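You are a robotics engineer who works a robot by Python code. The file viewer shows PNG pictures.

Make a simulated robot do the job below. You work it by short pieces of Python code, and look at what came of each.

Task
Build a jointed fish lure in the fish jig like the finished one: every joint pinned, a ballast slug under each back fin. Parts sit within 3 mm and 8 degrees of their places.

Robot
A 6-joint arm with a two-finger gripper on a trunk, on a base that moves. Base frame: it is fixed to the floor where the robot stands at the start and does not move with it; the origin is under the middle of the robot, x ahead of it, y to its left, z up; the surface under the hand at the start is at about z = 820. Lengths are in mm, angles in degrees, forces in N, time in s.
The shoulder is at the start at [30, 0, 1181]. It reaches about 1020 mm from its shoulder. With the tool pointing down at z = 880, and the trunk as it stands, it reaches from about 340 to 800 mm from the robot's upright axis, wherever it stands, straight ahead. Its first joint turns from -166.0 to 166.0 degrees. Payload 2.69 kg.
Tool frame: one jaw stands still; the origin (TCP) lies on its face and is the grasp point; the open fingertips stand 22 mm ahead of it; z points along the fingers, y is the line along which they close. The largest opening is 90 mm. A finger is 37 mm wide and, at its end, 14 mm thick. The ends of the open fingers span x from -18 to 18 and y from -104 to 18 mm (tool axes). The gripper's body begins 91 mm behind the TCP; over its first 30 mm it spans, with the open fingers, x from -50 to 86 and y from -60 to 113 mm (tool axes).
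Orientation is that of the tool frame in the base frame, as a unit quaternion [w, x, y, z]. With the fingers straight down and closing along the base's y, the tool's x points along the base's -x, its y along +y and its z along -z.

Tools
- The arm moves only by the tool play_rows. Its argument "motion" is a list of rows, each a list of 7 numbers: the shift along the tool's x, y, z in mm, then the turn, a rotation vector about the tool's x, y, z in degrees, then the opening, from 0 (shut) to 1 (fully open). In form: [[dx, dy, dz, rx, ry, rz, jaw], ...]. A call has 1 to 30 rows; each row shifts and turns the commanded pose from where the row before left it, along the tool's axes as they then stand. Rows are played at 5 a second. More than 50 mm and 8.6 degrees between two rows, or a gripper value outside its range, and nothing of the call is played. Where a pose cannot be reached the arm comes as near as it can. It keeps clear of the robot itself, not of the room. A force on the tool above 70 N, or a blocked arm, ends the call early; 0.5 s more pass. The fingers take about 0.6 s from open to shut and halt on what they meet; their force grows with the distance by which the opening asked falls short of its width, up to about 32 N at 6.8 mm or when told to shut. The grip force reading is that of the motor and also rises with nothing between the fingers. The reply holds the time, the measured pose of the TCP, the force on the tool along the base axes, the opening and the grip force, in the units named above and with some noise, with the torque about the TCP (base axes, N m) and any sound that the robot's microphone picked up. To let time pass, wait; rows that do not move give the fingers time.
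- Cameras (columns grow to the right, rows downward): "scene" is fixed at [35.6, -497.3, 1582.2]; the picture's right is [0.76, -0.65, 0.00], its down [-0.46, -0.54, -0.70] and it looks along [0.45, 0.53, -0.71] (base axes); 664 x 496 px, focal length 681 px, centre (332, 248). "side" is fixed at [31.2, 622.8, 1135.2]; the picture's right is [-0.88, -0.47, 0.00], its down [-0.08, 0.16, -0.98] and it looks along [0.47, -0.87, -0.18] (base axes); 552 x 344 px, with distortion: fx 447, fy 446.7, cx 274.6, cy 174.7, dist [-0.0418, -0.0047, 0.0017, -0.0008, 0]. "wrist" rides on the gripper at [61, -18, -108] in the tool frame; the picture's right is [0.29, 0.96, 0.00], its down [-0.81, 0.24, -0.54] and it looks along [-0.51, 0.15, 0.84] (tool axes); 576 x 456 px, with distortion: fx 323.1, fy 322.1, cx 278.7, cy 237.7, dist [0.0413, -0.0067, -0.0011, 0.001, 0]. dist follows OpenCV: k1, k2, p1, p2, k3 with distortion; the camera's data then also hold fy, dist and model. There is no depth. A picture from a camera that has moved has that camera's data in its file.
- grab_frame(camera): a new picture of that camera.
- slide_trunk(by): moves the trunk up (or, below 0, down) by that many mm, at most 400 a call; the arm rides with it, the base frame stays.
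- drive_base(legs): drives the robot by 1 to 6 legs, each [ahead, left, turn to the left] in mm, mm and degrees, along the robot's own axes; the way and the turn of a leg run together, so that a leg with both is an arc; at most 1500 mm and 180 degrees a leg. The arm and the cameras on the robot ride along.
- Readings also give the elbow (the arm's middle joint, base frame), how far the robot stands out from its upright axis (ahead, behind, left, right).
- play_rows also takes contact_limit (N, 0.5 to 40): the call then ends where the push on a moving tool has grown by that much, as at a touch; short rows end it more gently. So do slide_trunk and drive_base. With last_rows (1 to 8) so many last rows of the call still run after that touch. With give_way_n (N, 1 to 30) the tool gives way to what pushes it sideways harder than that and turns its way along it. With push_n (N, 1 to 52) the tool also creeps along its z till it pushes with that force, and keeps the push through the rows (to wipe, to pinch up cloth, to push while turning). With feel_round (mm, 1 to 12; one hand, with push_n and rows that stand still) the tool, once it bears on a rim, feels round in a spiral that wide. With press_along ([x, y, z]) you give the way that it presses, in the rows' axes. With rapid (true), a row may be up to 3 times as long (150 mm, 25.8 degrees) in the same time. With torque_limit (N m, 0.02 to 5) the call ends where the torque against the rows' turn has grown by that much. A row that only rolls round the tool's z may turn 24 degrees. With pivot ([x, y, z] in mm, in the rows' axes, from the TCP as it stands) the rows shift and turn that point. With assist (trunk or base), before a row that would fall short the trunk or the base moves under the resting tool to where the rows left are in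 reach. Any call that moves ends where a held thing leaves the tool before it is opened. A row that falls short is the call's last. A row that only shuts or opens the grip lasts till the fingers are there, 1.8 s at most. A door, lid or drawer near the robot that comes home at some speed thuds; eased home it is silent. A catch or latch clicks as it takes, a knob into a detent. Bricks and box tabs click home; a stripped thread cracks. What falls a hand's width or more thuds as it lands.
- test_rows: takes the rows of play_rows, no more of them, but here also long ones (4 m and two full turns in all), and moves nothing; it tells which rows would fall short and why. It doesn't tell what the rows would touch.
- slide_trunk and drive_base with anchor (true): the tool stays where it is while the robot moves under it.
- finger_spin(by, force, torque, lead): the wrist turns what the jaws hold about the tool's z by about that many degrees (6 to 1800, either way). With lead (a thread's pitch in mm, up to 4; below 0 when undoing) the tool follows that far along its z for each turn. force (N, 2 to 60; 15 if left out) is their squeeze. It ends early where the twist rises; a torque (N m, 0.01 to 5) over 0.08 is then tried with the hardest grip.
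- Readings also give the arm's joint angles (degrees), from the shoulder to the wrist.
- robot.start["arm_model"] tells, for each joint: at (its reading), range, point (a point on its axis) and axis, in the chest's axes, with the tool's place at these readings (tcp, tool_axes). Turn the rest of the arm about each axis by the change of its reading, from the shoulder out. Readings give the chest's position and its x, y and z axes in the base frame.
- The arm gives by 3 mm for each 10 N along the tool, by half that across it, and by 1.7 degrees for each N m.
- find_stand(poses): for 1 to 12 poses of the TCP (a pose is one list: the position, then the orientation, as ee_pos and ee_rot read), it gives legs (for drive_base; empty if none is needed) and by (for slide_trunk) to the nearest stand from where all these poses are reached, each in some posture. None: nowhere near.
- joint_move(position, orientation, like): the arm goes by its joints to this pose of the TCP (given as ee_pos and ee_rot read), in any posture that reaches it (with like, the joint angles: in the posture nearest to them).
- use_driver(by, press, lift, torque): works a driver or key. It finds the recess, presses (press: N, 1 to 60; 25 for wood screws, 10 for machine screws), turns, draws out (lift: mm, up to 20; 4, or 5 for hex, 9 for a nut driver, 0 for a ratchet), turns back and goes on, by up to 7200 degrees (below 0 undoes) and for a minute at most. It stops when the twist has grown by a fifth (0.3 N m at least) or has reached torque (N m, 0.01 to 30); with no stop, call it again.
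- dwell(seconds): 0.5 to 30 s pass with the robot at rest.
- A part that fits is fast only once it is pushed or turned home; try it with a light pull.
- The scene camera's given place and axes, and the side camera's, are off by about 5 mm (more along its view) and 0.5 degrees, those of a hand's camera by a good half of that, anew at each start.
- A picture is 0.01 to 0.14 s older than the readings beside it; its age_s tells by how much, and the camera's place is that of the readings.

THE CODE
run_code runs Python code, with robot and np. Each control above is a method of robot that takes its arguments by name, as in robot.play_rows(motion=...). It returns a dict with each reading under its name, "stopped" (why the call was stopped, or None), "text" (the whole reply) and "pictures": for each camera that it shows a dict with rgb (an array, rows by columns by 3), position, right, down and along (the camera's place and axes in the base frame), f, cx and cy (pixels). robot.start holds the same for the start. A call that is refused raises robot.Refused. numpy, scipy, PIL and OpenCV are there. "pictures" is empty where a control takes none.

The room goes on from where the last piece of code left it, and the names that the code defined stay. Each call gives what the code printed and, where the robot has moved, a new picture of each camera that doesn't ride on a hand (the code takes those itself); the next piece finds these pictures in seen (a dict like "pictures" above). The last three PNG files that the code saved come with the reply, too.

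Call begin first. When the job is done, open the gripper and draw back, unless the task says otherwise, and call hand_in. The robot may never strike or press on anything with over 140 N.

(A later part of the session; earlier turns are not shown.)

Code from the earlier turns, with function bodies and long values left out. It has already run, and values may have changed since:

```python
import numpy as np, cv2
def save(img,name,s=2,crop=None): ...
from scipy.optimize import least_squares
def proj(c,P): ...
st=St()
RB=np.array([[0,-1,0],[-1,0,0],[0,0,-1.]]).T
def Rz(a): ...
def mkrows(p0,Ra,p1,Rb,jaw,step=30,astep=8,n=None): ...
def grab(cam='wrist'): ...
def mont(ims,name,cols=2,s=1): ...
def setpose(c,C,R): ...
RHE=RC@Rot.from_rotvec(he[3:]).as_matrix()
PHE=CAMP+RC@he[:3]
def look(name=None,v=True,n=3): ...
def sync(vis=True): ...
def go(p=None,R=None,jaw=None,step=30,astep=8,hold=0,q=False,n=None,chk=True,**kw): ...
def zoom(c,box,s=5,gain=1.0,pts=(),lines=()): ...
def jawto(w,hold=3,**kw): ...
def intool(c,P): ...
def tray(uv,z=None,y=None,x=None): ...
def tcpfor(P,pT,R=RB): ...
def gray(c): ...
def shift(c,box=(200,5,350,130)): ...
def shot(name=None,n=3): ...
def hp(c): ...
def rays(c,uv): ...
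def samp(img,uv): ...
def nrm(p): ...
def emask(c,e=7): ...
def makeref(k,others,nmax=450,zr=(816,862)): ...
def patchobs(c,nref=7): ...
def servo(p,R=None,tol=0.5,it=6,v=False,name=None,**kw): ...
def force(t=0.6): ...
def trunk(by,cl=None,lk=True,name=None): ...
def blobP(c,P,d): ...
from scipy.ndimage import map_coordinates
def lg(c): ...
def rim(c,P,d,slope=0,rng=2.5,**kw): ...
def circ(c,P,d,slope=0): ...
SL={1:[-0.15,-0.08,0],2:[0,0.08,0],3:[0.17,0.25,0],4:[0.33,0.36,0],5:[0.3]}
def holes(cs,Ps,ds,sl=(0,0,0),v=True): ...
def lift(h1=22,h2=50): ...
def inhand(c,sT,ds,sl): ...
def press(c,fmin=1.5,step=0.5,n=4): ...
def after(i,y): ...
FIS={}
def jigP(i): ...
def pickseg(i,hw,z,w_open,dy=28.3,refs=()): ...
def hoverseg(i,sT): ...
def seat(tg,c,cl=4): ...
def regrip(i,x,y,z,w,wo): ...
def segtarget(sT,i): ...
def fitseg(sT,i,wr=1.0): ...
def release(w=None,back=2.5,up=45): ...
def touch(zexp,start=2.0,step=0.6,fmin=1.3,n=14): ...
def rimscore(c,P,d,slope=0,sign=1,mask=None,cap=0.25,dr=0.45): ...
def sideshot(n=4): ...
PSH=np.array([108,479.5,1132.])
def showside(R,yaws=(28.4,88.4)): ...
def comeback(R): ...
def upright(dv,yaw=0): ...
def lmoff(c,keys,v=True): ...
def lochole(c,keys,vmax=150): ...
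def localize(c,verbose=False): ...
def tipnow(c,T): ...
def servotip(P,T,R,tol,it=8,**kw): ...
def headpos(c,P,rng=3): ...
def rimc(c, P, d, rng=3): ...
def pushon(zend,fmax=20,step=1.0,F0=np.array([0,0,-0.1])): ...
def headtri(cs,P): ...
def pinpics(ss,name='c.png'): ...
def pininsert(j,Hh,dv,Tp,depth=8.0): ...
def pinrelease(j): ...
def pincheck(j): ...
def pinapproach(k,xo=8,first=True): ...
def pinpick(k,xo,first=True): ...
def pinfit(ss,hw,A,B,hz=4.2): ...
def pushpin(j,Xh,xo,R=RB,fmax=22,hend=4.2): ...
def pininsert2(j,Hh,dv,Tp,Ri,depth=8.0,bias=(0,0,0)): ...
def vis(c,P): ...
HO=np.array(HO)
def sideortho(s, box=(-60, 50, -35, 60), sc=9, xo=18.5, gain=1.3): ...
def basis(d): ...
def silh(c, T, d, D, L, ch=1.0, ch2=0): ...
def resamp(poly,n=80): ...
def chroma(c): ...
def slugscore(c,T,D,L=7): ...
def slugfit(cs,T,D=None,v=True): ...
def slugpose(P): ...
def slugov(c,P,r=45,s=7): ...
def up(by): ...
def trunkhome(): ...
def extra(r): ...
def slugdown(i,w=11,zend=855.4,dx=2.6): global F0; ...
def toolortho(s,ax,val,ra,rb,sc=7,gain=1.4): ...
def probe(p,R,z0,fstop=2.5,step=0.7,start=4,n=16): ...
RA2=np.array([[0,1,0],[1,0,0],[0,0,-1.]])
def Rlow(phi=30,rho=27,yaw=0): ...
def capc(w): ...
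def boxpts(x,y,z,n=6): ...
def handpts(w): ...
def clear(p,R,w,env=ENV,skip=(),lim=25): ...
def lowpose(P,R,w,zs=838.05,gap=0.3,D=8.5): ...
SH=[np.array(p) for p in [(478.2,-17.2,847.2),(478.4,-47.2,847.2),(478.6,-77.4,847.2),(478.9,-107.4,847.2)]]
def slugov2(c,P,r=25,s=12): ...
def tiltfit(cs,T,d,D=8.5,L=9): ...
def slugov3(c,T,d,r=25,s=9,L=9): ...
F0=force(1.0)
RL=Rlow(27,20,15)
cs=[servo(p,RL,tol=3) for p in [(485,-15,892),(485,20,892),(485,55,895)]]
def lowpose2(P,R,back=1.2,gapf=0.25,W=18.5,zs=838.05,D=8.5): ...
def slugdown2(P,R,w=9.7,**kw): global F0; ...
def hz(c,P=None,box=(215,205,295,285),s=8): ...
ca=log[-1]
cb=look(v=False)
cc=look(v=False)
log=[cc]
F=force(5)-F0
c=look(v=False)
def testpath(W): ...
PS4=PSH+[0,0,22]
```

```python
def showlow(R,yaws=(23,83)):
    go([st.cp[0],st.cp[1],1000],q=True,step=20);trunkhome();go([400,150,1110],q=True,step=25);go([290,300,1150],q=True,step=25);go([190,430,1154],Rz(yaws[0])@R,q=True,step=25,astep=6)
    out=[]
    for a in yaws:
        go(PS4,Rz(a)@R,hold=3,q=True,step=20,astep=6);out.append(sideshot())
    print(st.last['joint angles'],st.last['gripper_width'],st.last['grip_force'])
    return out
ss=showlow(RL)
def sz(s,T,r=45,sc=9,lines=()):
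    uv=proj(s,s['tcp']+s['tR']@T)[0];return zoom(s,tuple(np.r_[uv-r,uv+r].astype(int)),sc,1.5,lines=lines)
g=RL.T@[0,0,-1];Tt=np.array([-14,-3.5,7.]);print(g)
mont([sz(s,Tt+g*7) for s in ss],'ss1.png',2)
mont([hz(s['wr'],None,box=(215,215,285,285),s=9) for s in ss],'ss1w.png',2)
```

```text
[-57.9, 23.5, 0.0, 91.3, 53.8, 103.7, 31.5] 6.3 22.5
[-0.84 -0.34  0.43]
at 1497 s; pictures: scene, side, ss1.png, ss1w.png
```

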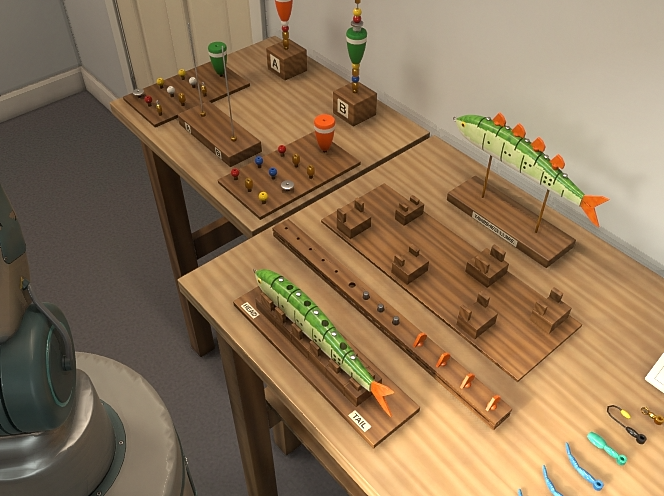

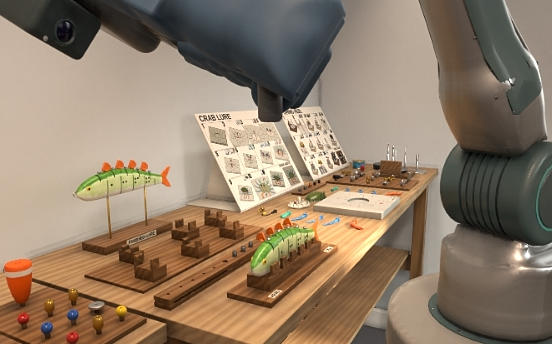

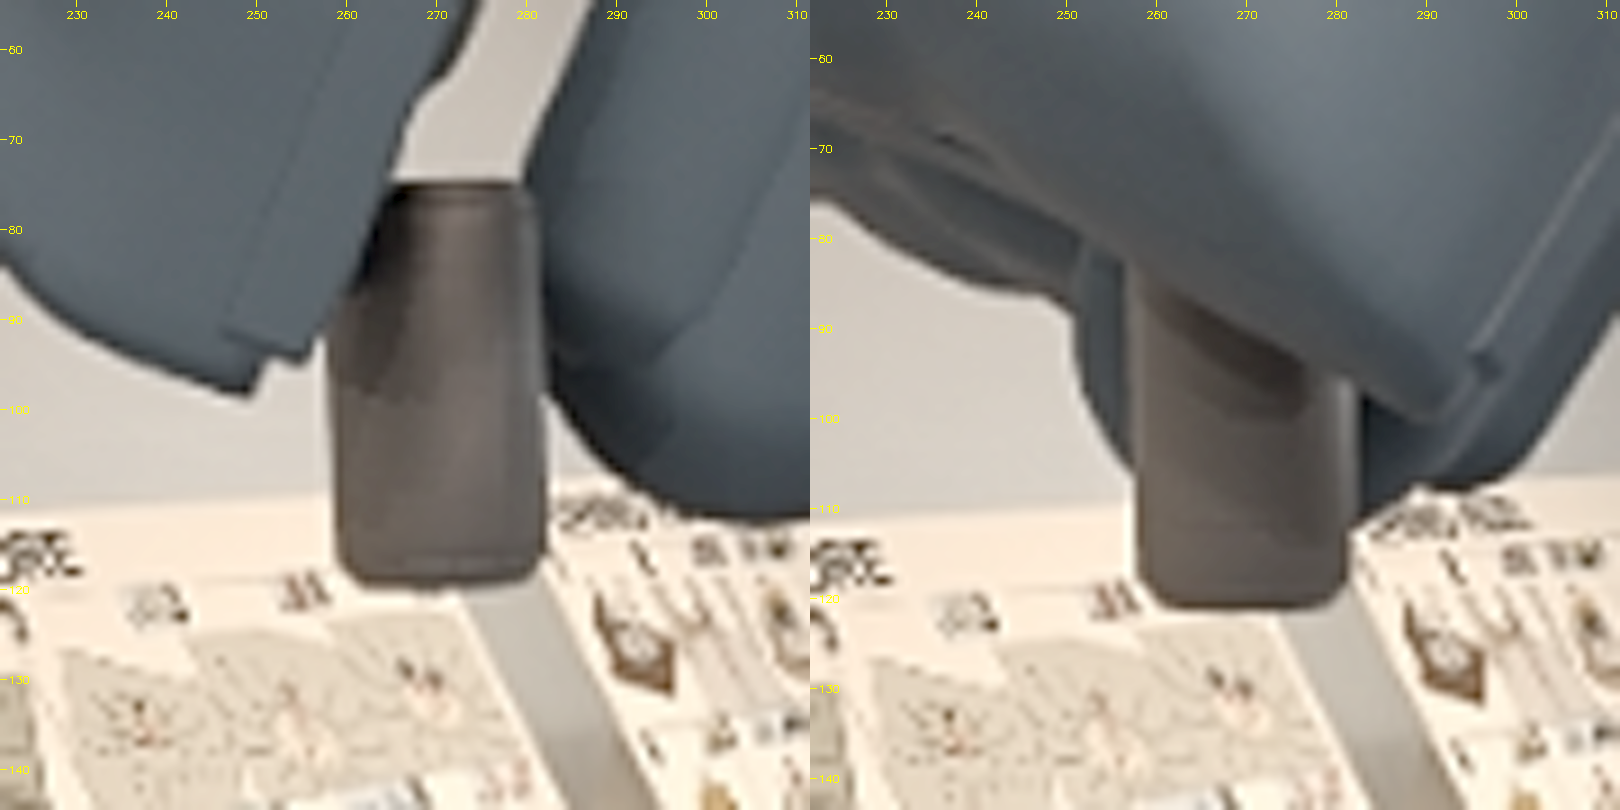

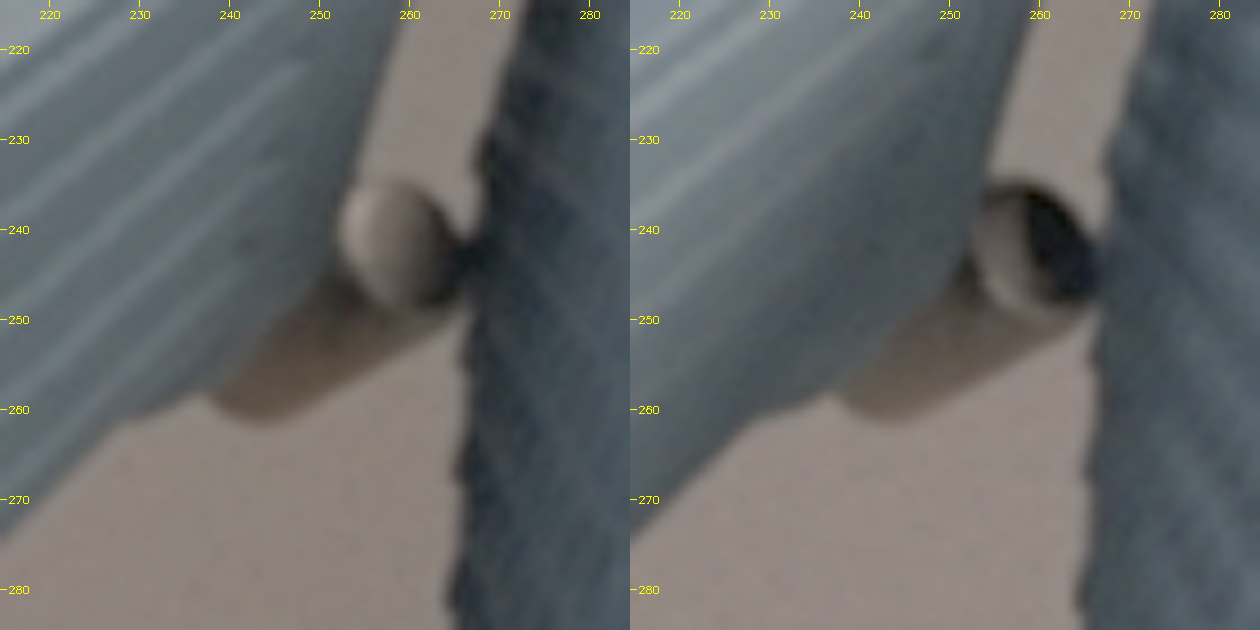

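```python
def toolcam(c):
    cc=dict(c);cc.pop('raw',None);setpose(cc,PHE,RHE);return cc
def edgepts(img,p0,p1,n,half=3,sign=None):
    # subpixel luminance edge across the segment p0-p1
    L=cv2.GaussianBlur(img.astype(np.float32).mean(-1),(0,0),0.6);p0=np.array(p0,float);p1=np.array(p1,float);t=(p1-p0)/np.linalg.norm(p1-p0);nr=np.array([-t[1],t[0]]);out=[]
    s=np.arange(-half,half+.01,0.1)
    for a in np.linspace(0,1,n):
        q=p0+(p1-p0)*a+s[:,None]*nr;v=np.abs(np.gradient(map_coordinates(L,[q[:,1],q[:,0]],order=3)));out.append(q[v.argmax()])
    return np.array(out)
def sdist(poly,pts): return np.array([cv2.pointPolygonTest(poly.astype(np.float32),(float(p[0]),float(p[1])),True) for p in pts])
w_=ss[0]['wr'];wc=toolcam(w_)
EW=np.vstack([edgepts(w_['rgb'],(249,260),(263,252),8),edgepts(w_['rgb'],(241,261.5),(246,261.5),3),edgepts(w_['rgb'],(238,259.5),(240,261),2,2),edgepts(w_['rgb'],(257,234.5),(261,235),3),edgepts(w_['rgb'],(263,236.5),(265,239),2,2)])
E1=np.vstack([edgepts(ss[0]['rgb'],(258,95),(259,115),8),edgepts(ss[0]['rgb'],(282.3,102),(282.6,114),5,2),edgepts(ss[0]['rgb'],(264,120),(277,120),5,2),edgepts(ss[0]['rgb'],(267,74.7),(277,74.7),4,2)])
E2=np.vstack([edgepts(ss[1]['rgb'],(257.6,108),(257.8,116),4,2),edgepts(ss[1]['rgb'],(281.6,113),(281.6,117),3,2),edgepts(ss[1]['rgb'],(263,121.3),(277,121.3),5,2),edgepts(ss[1]['rgb'],(256.8,86),(257.2,100),5,1.5),edgepts(ss[1]['rgb'],(282.4,98),(282.2,108),4,1.5)])
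T0=RL.T@[2.6,0.3,-15.1]
def dv(x): v=RL.T@[x[0],x[1],-1.];return v/np.linalg.norm(v)
def f(x):
    T=T0+RL.T@x[:3];d=dv(x[3:5]);D,L=x[5:7];r=list(sdist(silh(wc,T,d,D,L,1,1)[0],EW))
    for s,E,o in ((ss[0],E1,x[7:9]),(ss[1],E2,x[9:11])): r+=list(sdist(silh(s,s['tcp']+s['tR']@T,s['tR']@d,D,L,1,1)[0]+o,E))
    return np.r_[r,x[2]/0.3*0.3,x[7:11]*0.02]
o=least_squares(f,[0,0,0,0,0,8.5,16,0,0,0,0],diff_step=None,x_scale=[1,1,1,.05,.05,1,1,1,1,1,1],jac='3-point',method='trf') if False else None
def lsq(f,x0,h,it=12):
    x=np.array(x0,float);h=np.array(h,float)
    for i in range(it):
        r=f(x);J=np.array([(f(x+np.eye(len(x))[k]*h[k])-f(x-np.eye(len(x))[k]*h[k]))/2 for k in range(len(x))]).T
        x=x-h*np.linalg.solve(J.T@J+1e-6*np.eye(len(x)),J.T@r)*0.8
    return x,f(x)
x,r=lsq(f,[0,0,0,0,0,8.5,16,0,0,0,0],[.05,.05,.05,.003,.003,.05,.05,.1,.1,.1,.1]);print(x.round(3),r.std())
Ts=T0+RL.T@x[:3];ds=dv(x[3:5]);Bs=Ts+ds*x[6];print('top',Ts,'bottom',Bs,RL@Bs)
cl=lambda p:np.vstack([p,p[:1]])
mont([zoom(w_,(225,220,285,280),10,1.6,pts=EW,lines=[cl(silh(wc,Ts,ds,x[5],x[6],1,1)[0])])]+[zoom(s,(240,66,300,126),10,1.4,pts=E,lines=[cl(silh(s,s['tcp']+s['tR']@Ts,s['tR']@ds,x[5],x[6],1,1)[0]+o)]) for s,E,o in ((ss[0],E1,x[7:9]),(ss[1],E2,x[9:11]))],'ss2.png',3)
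```

```text
[ 0.56  0.14 -0.3  -0.01  0.01  8.84 16.08  5.97 -4.7   3.6  -2.5 ] 0.30211646635562406
top [-14.04  -2.29   6.71] bottom [-27.33  -7.96  13.76] [  2.92   0.63 -31.48]
at 1497 s; pictures: ss2.png
```

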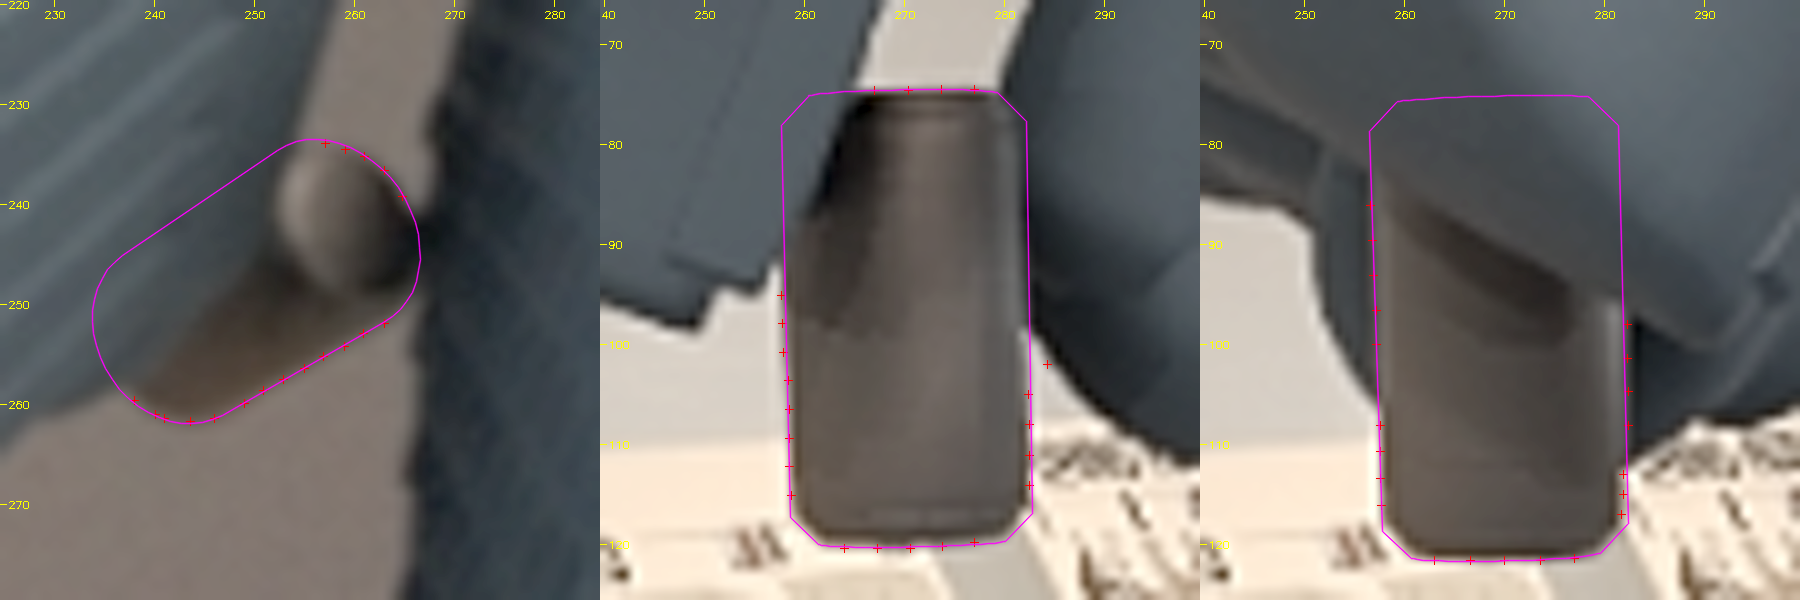

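```python
def backlow(R):
    go([190,430,1154],Rz(23)@R,q=True,step=25,astep=6);go([290,300,1150],R,q=True,step=25,astep=6);go([380,60,1060],q=True,step=25)
backlow(RL);sync()
Bs=RL.T@np.array([2.85,0.6,-31.35]);Ts1=Ts.copy()
H=(HO[0]+FIS[1][1])/2;print(H)
testpath([(H-RL@Bs+[0,0,20],RL),(H-RL@Bs-[0,0,7],RL)])
go(H-RL@Bs+[0,15,40],RL,q=True,step=20);print(st.last['joint angles'],st.last['trunk travel left (down, up)'])
cs=[servo(H-RL@Bs+d,RL,tol=2) for d in ([8,22,8],[6,12,5])]
for c in cs:
    for i in (1,2):
        print(i,proj(c,FIS[i][1])[0].round(0),rim(c,FIS[i][1],9.3,SL[i][1]))
mont([zoom(c,(130,180,330,420),4,1.6,lines=[circ(c,H,9.3,-.08),circ(c,FIS[2][1],9.3,.08)]) for c in cs],'ins1a.png',2)
```

```text
[374.29 -10.89 905.03]
2 every row is in reach
[30.6, 22.7, 0.0, 127.4, 47.7, 83.8, 1.8] [-90.0, 450.0]
 t 1508.9 p [375.9   8.1 955.8] err [-3.54 -2.41 11.42] rerr [ 0.16  0.23 -0.05] F [0.0, -0.3, -0.3] w 6.1 g 0.0 stop stopped in row 3: the held thing left the tool; the commanded pose is now the measured one 
   >> ['heard: thud', 'stopped in row 3: the held thing left the tool; the commanded pose is now the measured one']
Traceback (most recent call last):
  File "code127", line 8, in <module>
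    cs=[servo(H-RL@Bs+d,RL,tol=2) for d in ([8,22,8],[6,12,5])]
        ~~~~~^^^^^^^^^^^^^^^^^^^^
  File "code35", line 6, in servo
    r=go(p,R,hold=2,q=True,**kw)
  File "code23", line 27, in go
    if 'contact_limit' not in kw: raise Short('stopped')
                                  ^^^^^^^^^^^^^^^^^^^^^^
Short: stopped
at 1509 s; pictures: scene, side
```

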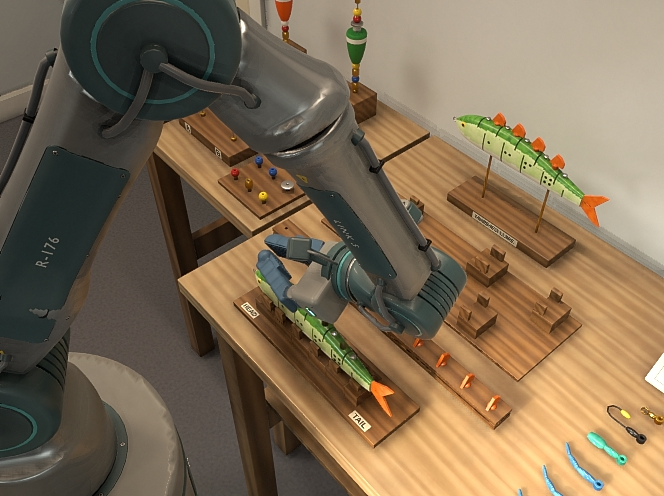

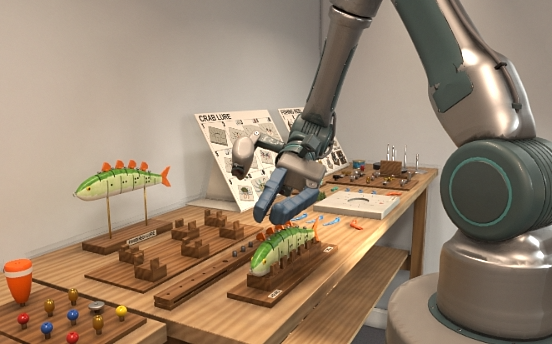

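```python
print(st.last['text'])
sync();c0=look();jawto(60,q=True)
go([400,20,1020],q=True);c1=look()
go([420,60,1060],RA2,q=True,astep=6);go(R=Rz(-90)@RB,q=True);go(R=RB,q=True);go([400,120,1060],q=True)
c2=look()
mont([c0['rgb'],c1['rgb'],c2['rgb']],'lost1.png',2,s=1.5)
save(grab('scene')['rgb'],'lost1s.png',s=3,crop=(100,160,560,496))
```

```text
time_s: 1508.9
ee_pos: [375.9, 8.1, 955.8]
ee_rot: [-0.32, 0.44, 0.72, 0.431]
contact_force: [0.0, -0.3, -0.3]
wrist_torque: [-0.01, 0.0, 0.0]
gripper_width: 6.1
grip_force: 0.0
joint angles: [29.7, 25.6, 0.0, 127.2, 48.6, 81.8, 0.1]
elbow: [211.9, -102.8, 1376.1]
joints allow a turn about the tool's z of: [170.0, -170.0]
trunk travel left (down, up): [-92.0, 448.0]
robot x, y, heading: [-3.1, 3.7, 0.2]
stands out: [507.0, 270.0, 270.0, 270.0]
chest position: [2.4, -1.1, 1023.6]
chest axes: [[1.0, 0.0, -0.0021], [0.0, 1.0, 0.0009], [0.0021, -0.0009, 1.0]]
heard: thud
stops so far: 1, the hardest at 81 N
stopped in row 3: the held thing left the tool; the commanded pose is now the measured one
  loc n 132 71 80 sd [0.25 0.29 0.31] tcp [375.29   7.82 954.43] -cp [-0.01 -0.05  0.03] rot [-0. -0.  0.]
  loc n 105 57 75 sd [0.23 0.22 0.33] tcp [ 398.64   21.54 1019.46] -cp [-1.36  1.54 -0.54] rot [-0.22  0.02  0.06]
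  loc n 82 80 91 sd [0.3  0.28 0.25] tcp [ 400.96  119.84 1059.37] -cp [ 0.96 -0.16 -0.63] rot [-0.2  -0.07 -0.14]
at 1522 s; pictures: scene, side, lost1.png, lost1s.png
```

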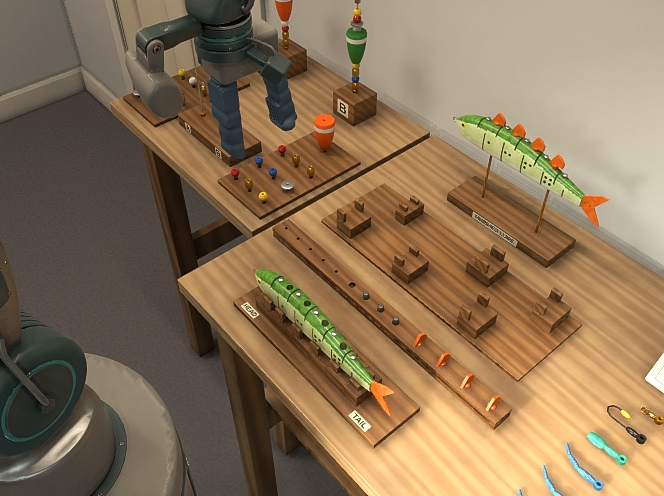

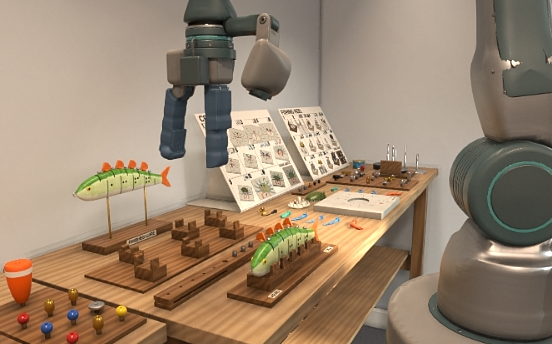

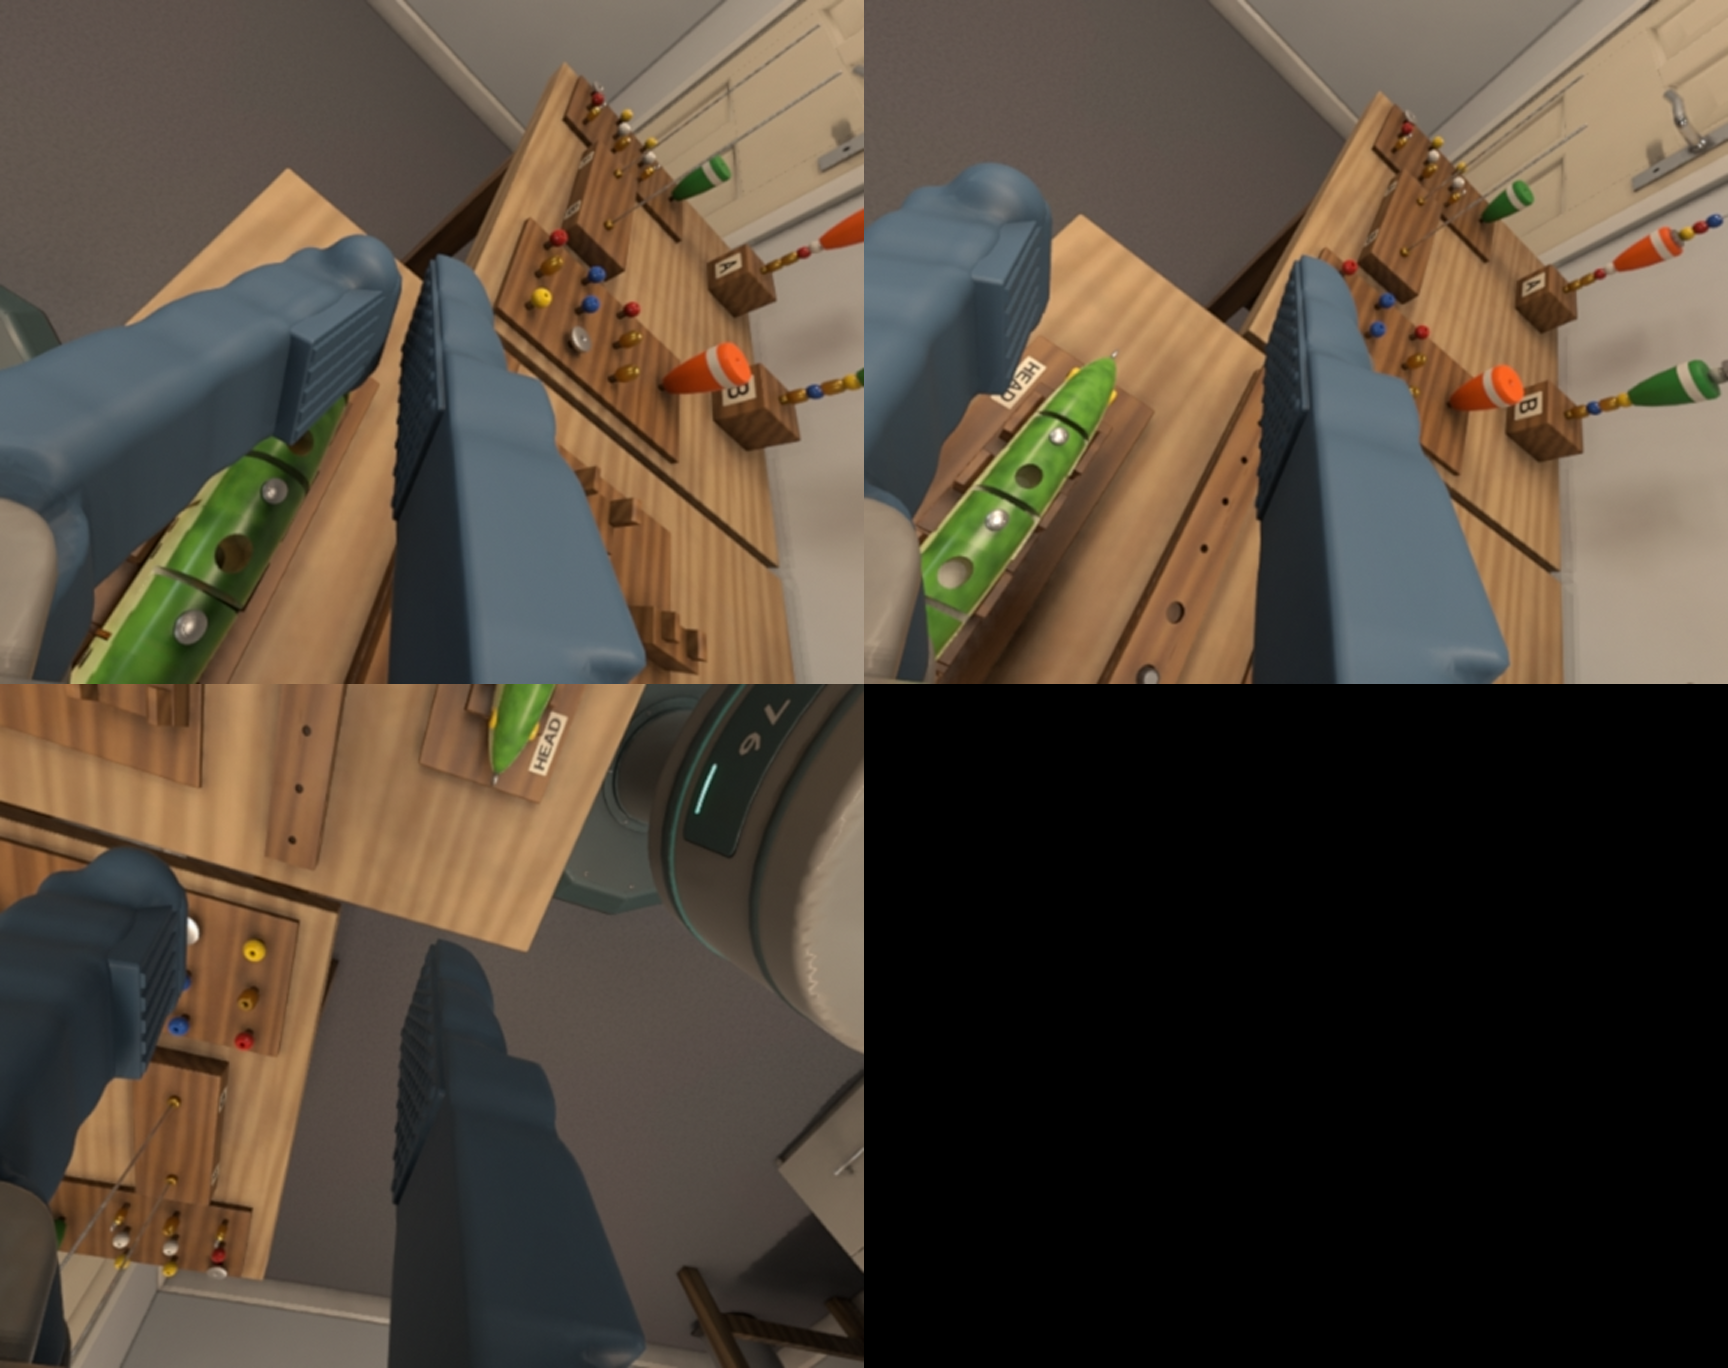

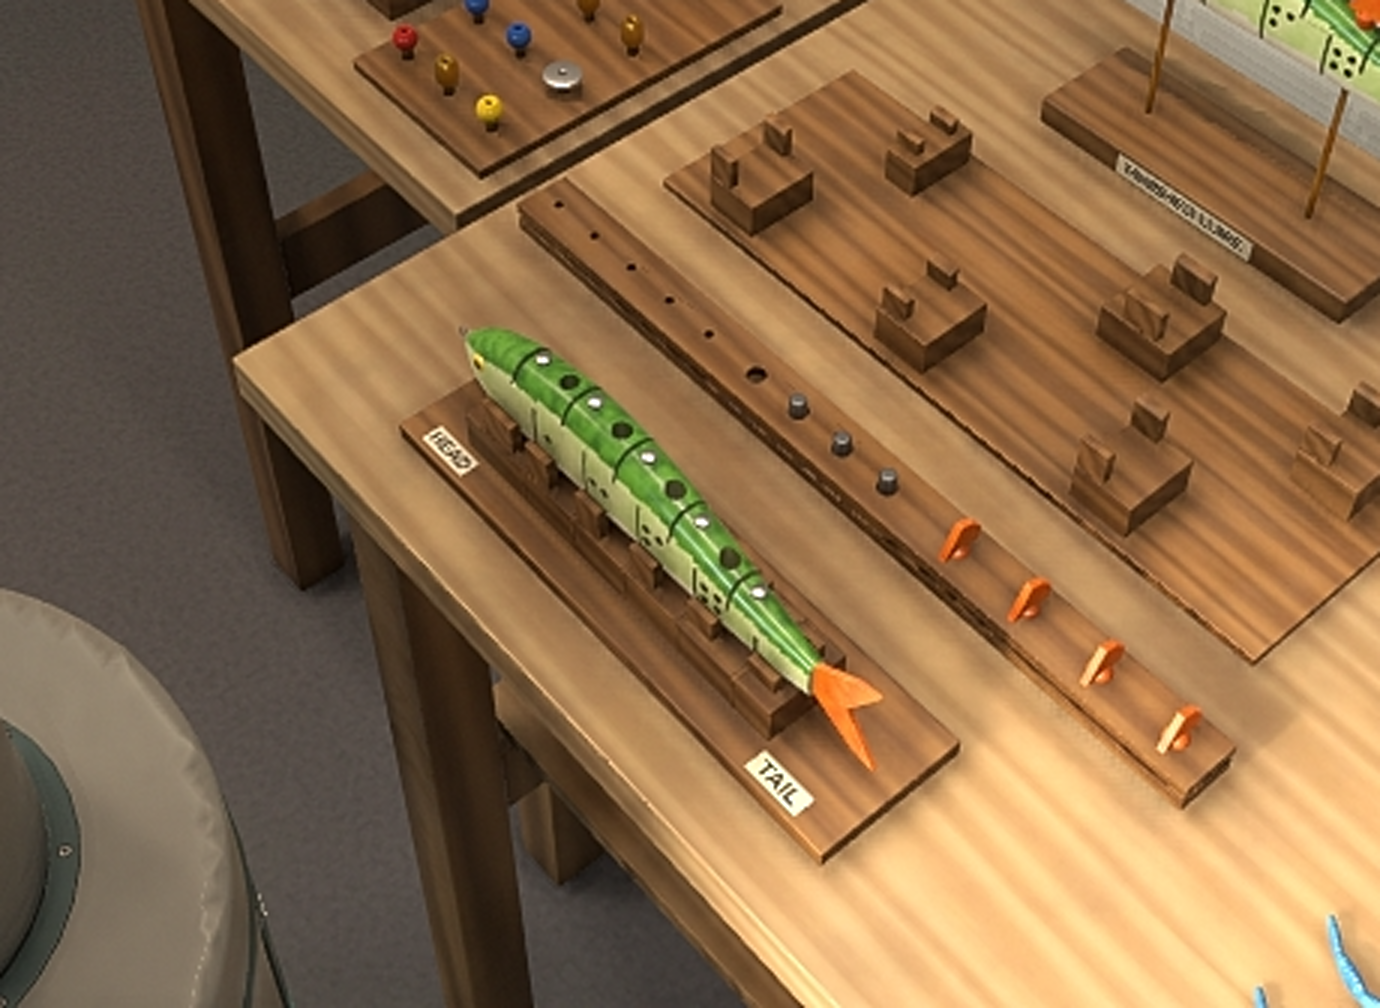

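```python
jawto(90,q=True)
LV=[]
for p in [(400,40,1010),(400,-60,1010),(400,-170,1010),(400,-290,1010)]:
    go(p,RB,hold=2,q=True);LV.append(look(v=False))
mont([c['rgb'] for c in LV],'lost2.png',2,s=1.7)
```

```text
at 1530 s; pictures: scene, side, lost2.png
```

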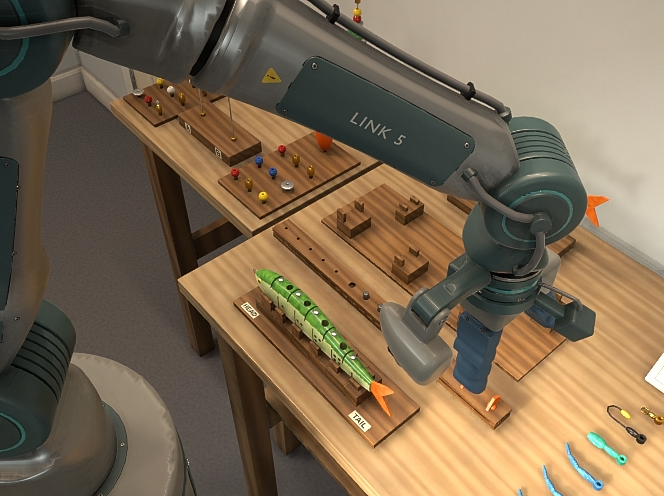

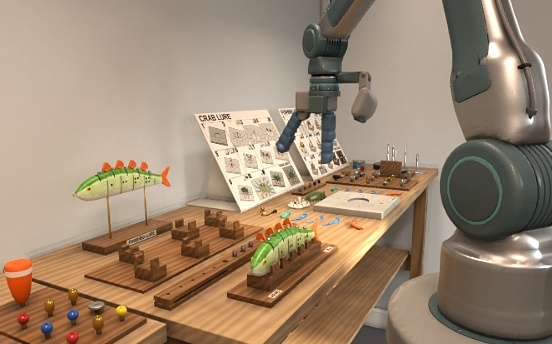

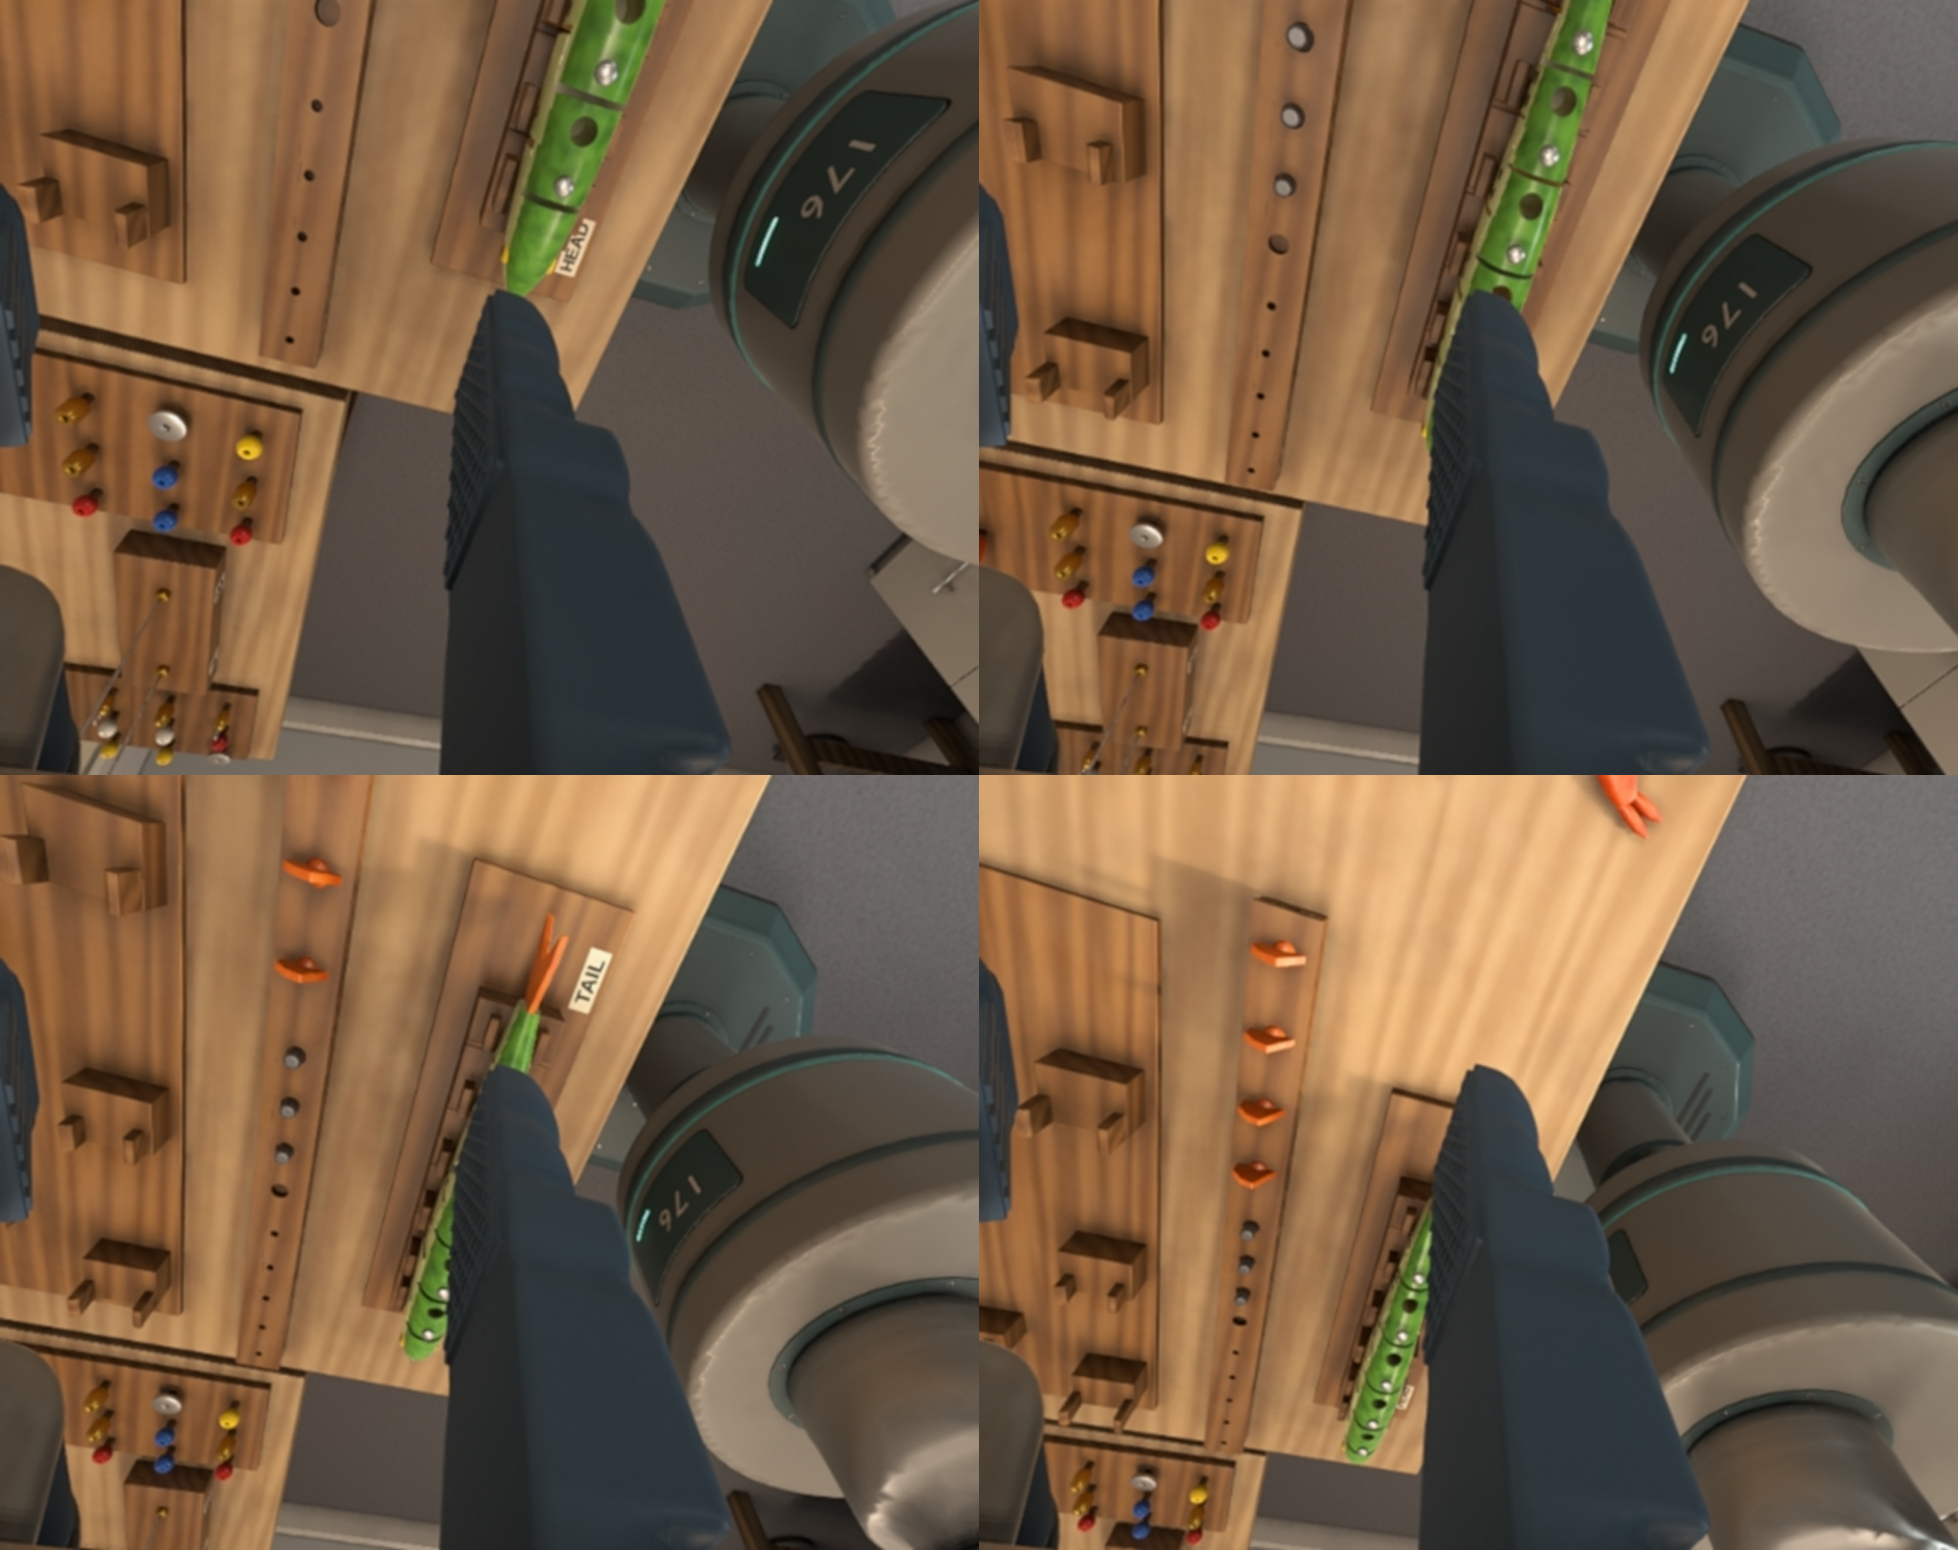

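```python
go([400,-100,1060],q=True);go([400,150,1110],q=True);go([290,300,1140],q=True);go([190,430,1140],Rz(28.4)@RB,q=True);go([60,430,1250],Rz(40)@RB,q=True)
def avg(cam,n=8): return np.mean([grab(cam)['rgb'].astype(np.float32) for i in range(n)],0)
A=avg('scene');B=robot.start['pictures']['scene']['rgb'].astype(np.float32)
la=np.log(cv2.GaussianBlur(A.mean(-1),(0,0),1)+10);lb=np.log(cv2.GaussianBlur(B.mean(-1),(0,0),1)+10);d=la-lb;d-=cv2.medianBlur(np.clip(d*100+128,0,255).astype(np.uint8),15)/100.-1.28
mont([np.clip(255*(A/255)**0.6,0,255).astype(np.uint8),np.dstack([np.clip(128+d*600,0,255).astype(np.uint8)]*3)],'lost3.png',2,s=1.5)
A2=avg('side');save(np.clip(255*(A2/255)**0.7,0,255).astype(np.uint8),'lost3b.png',s=3)
```

```text
at 1540 s; pictures: scene, side, lost3.png, lost3b.png
```

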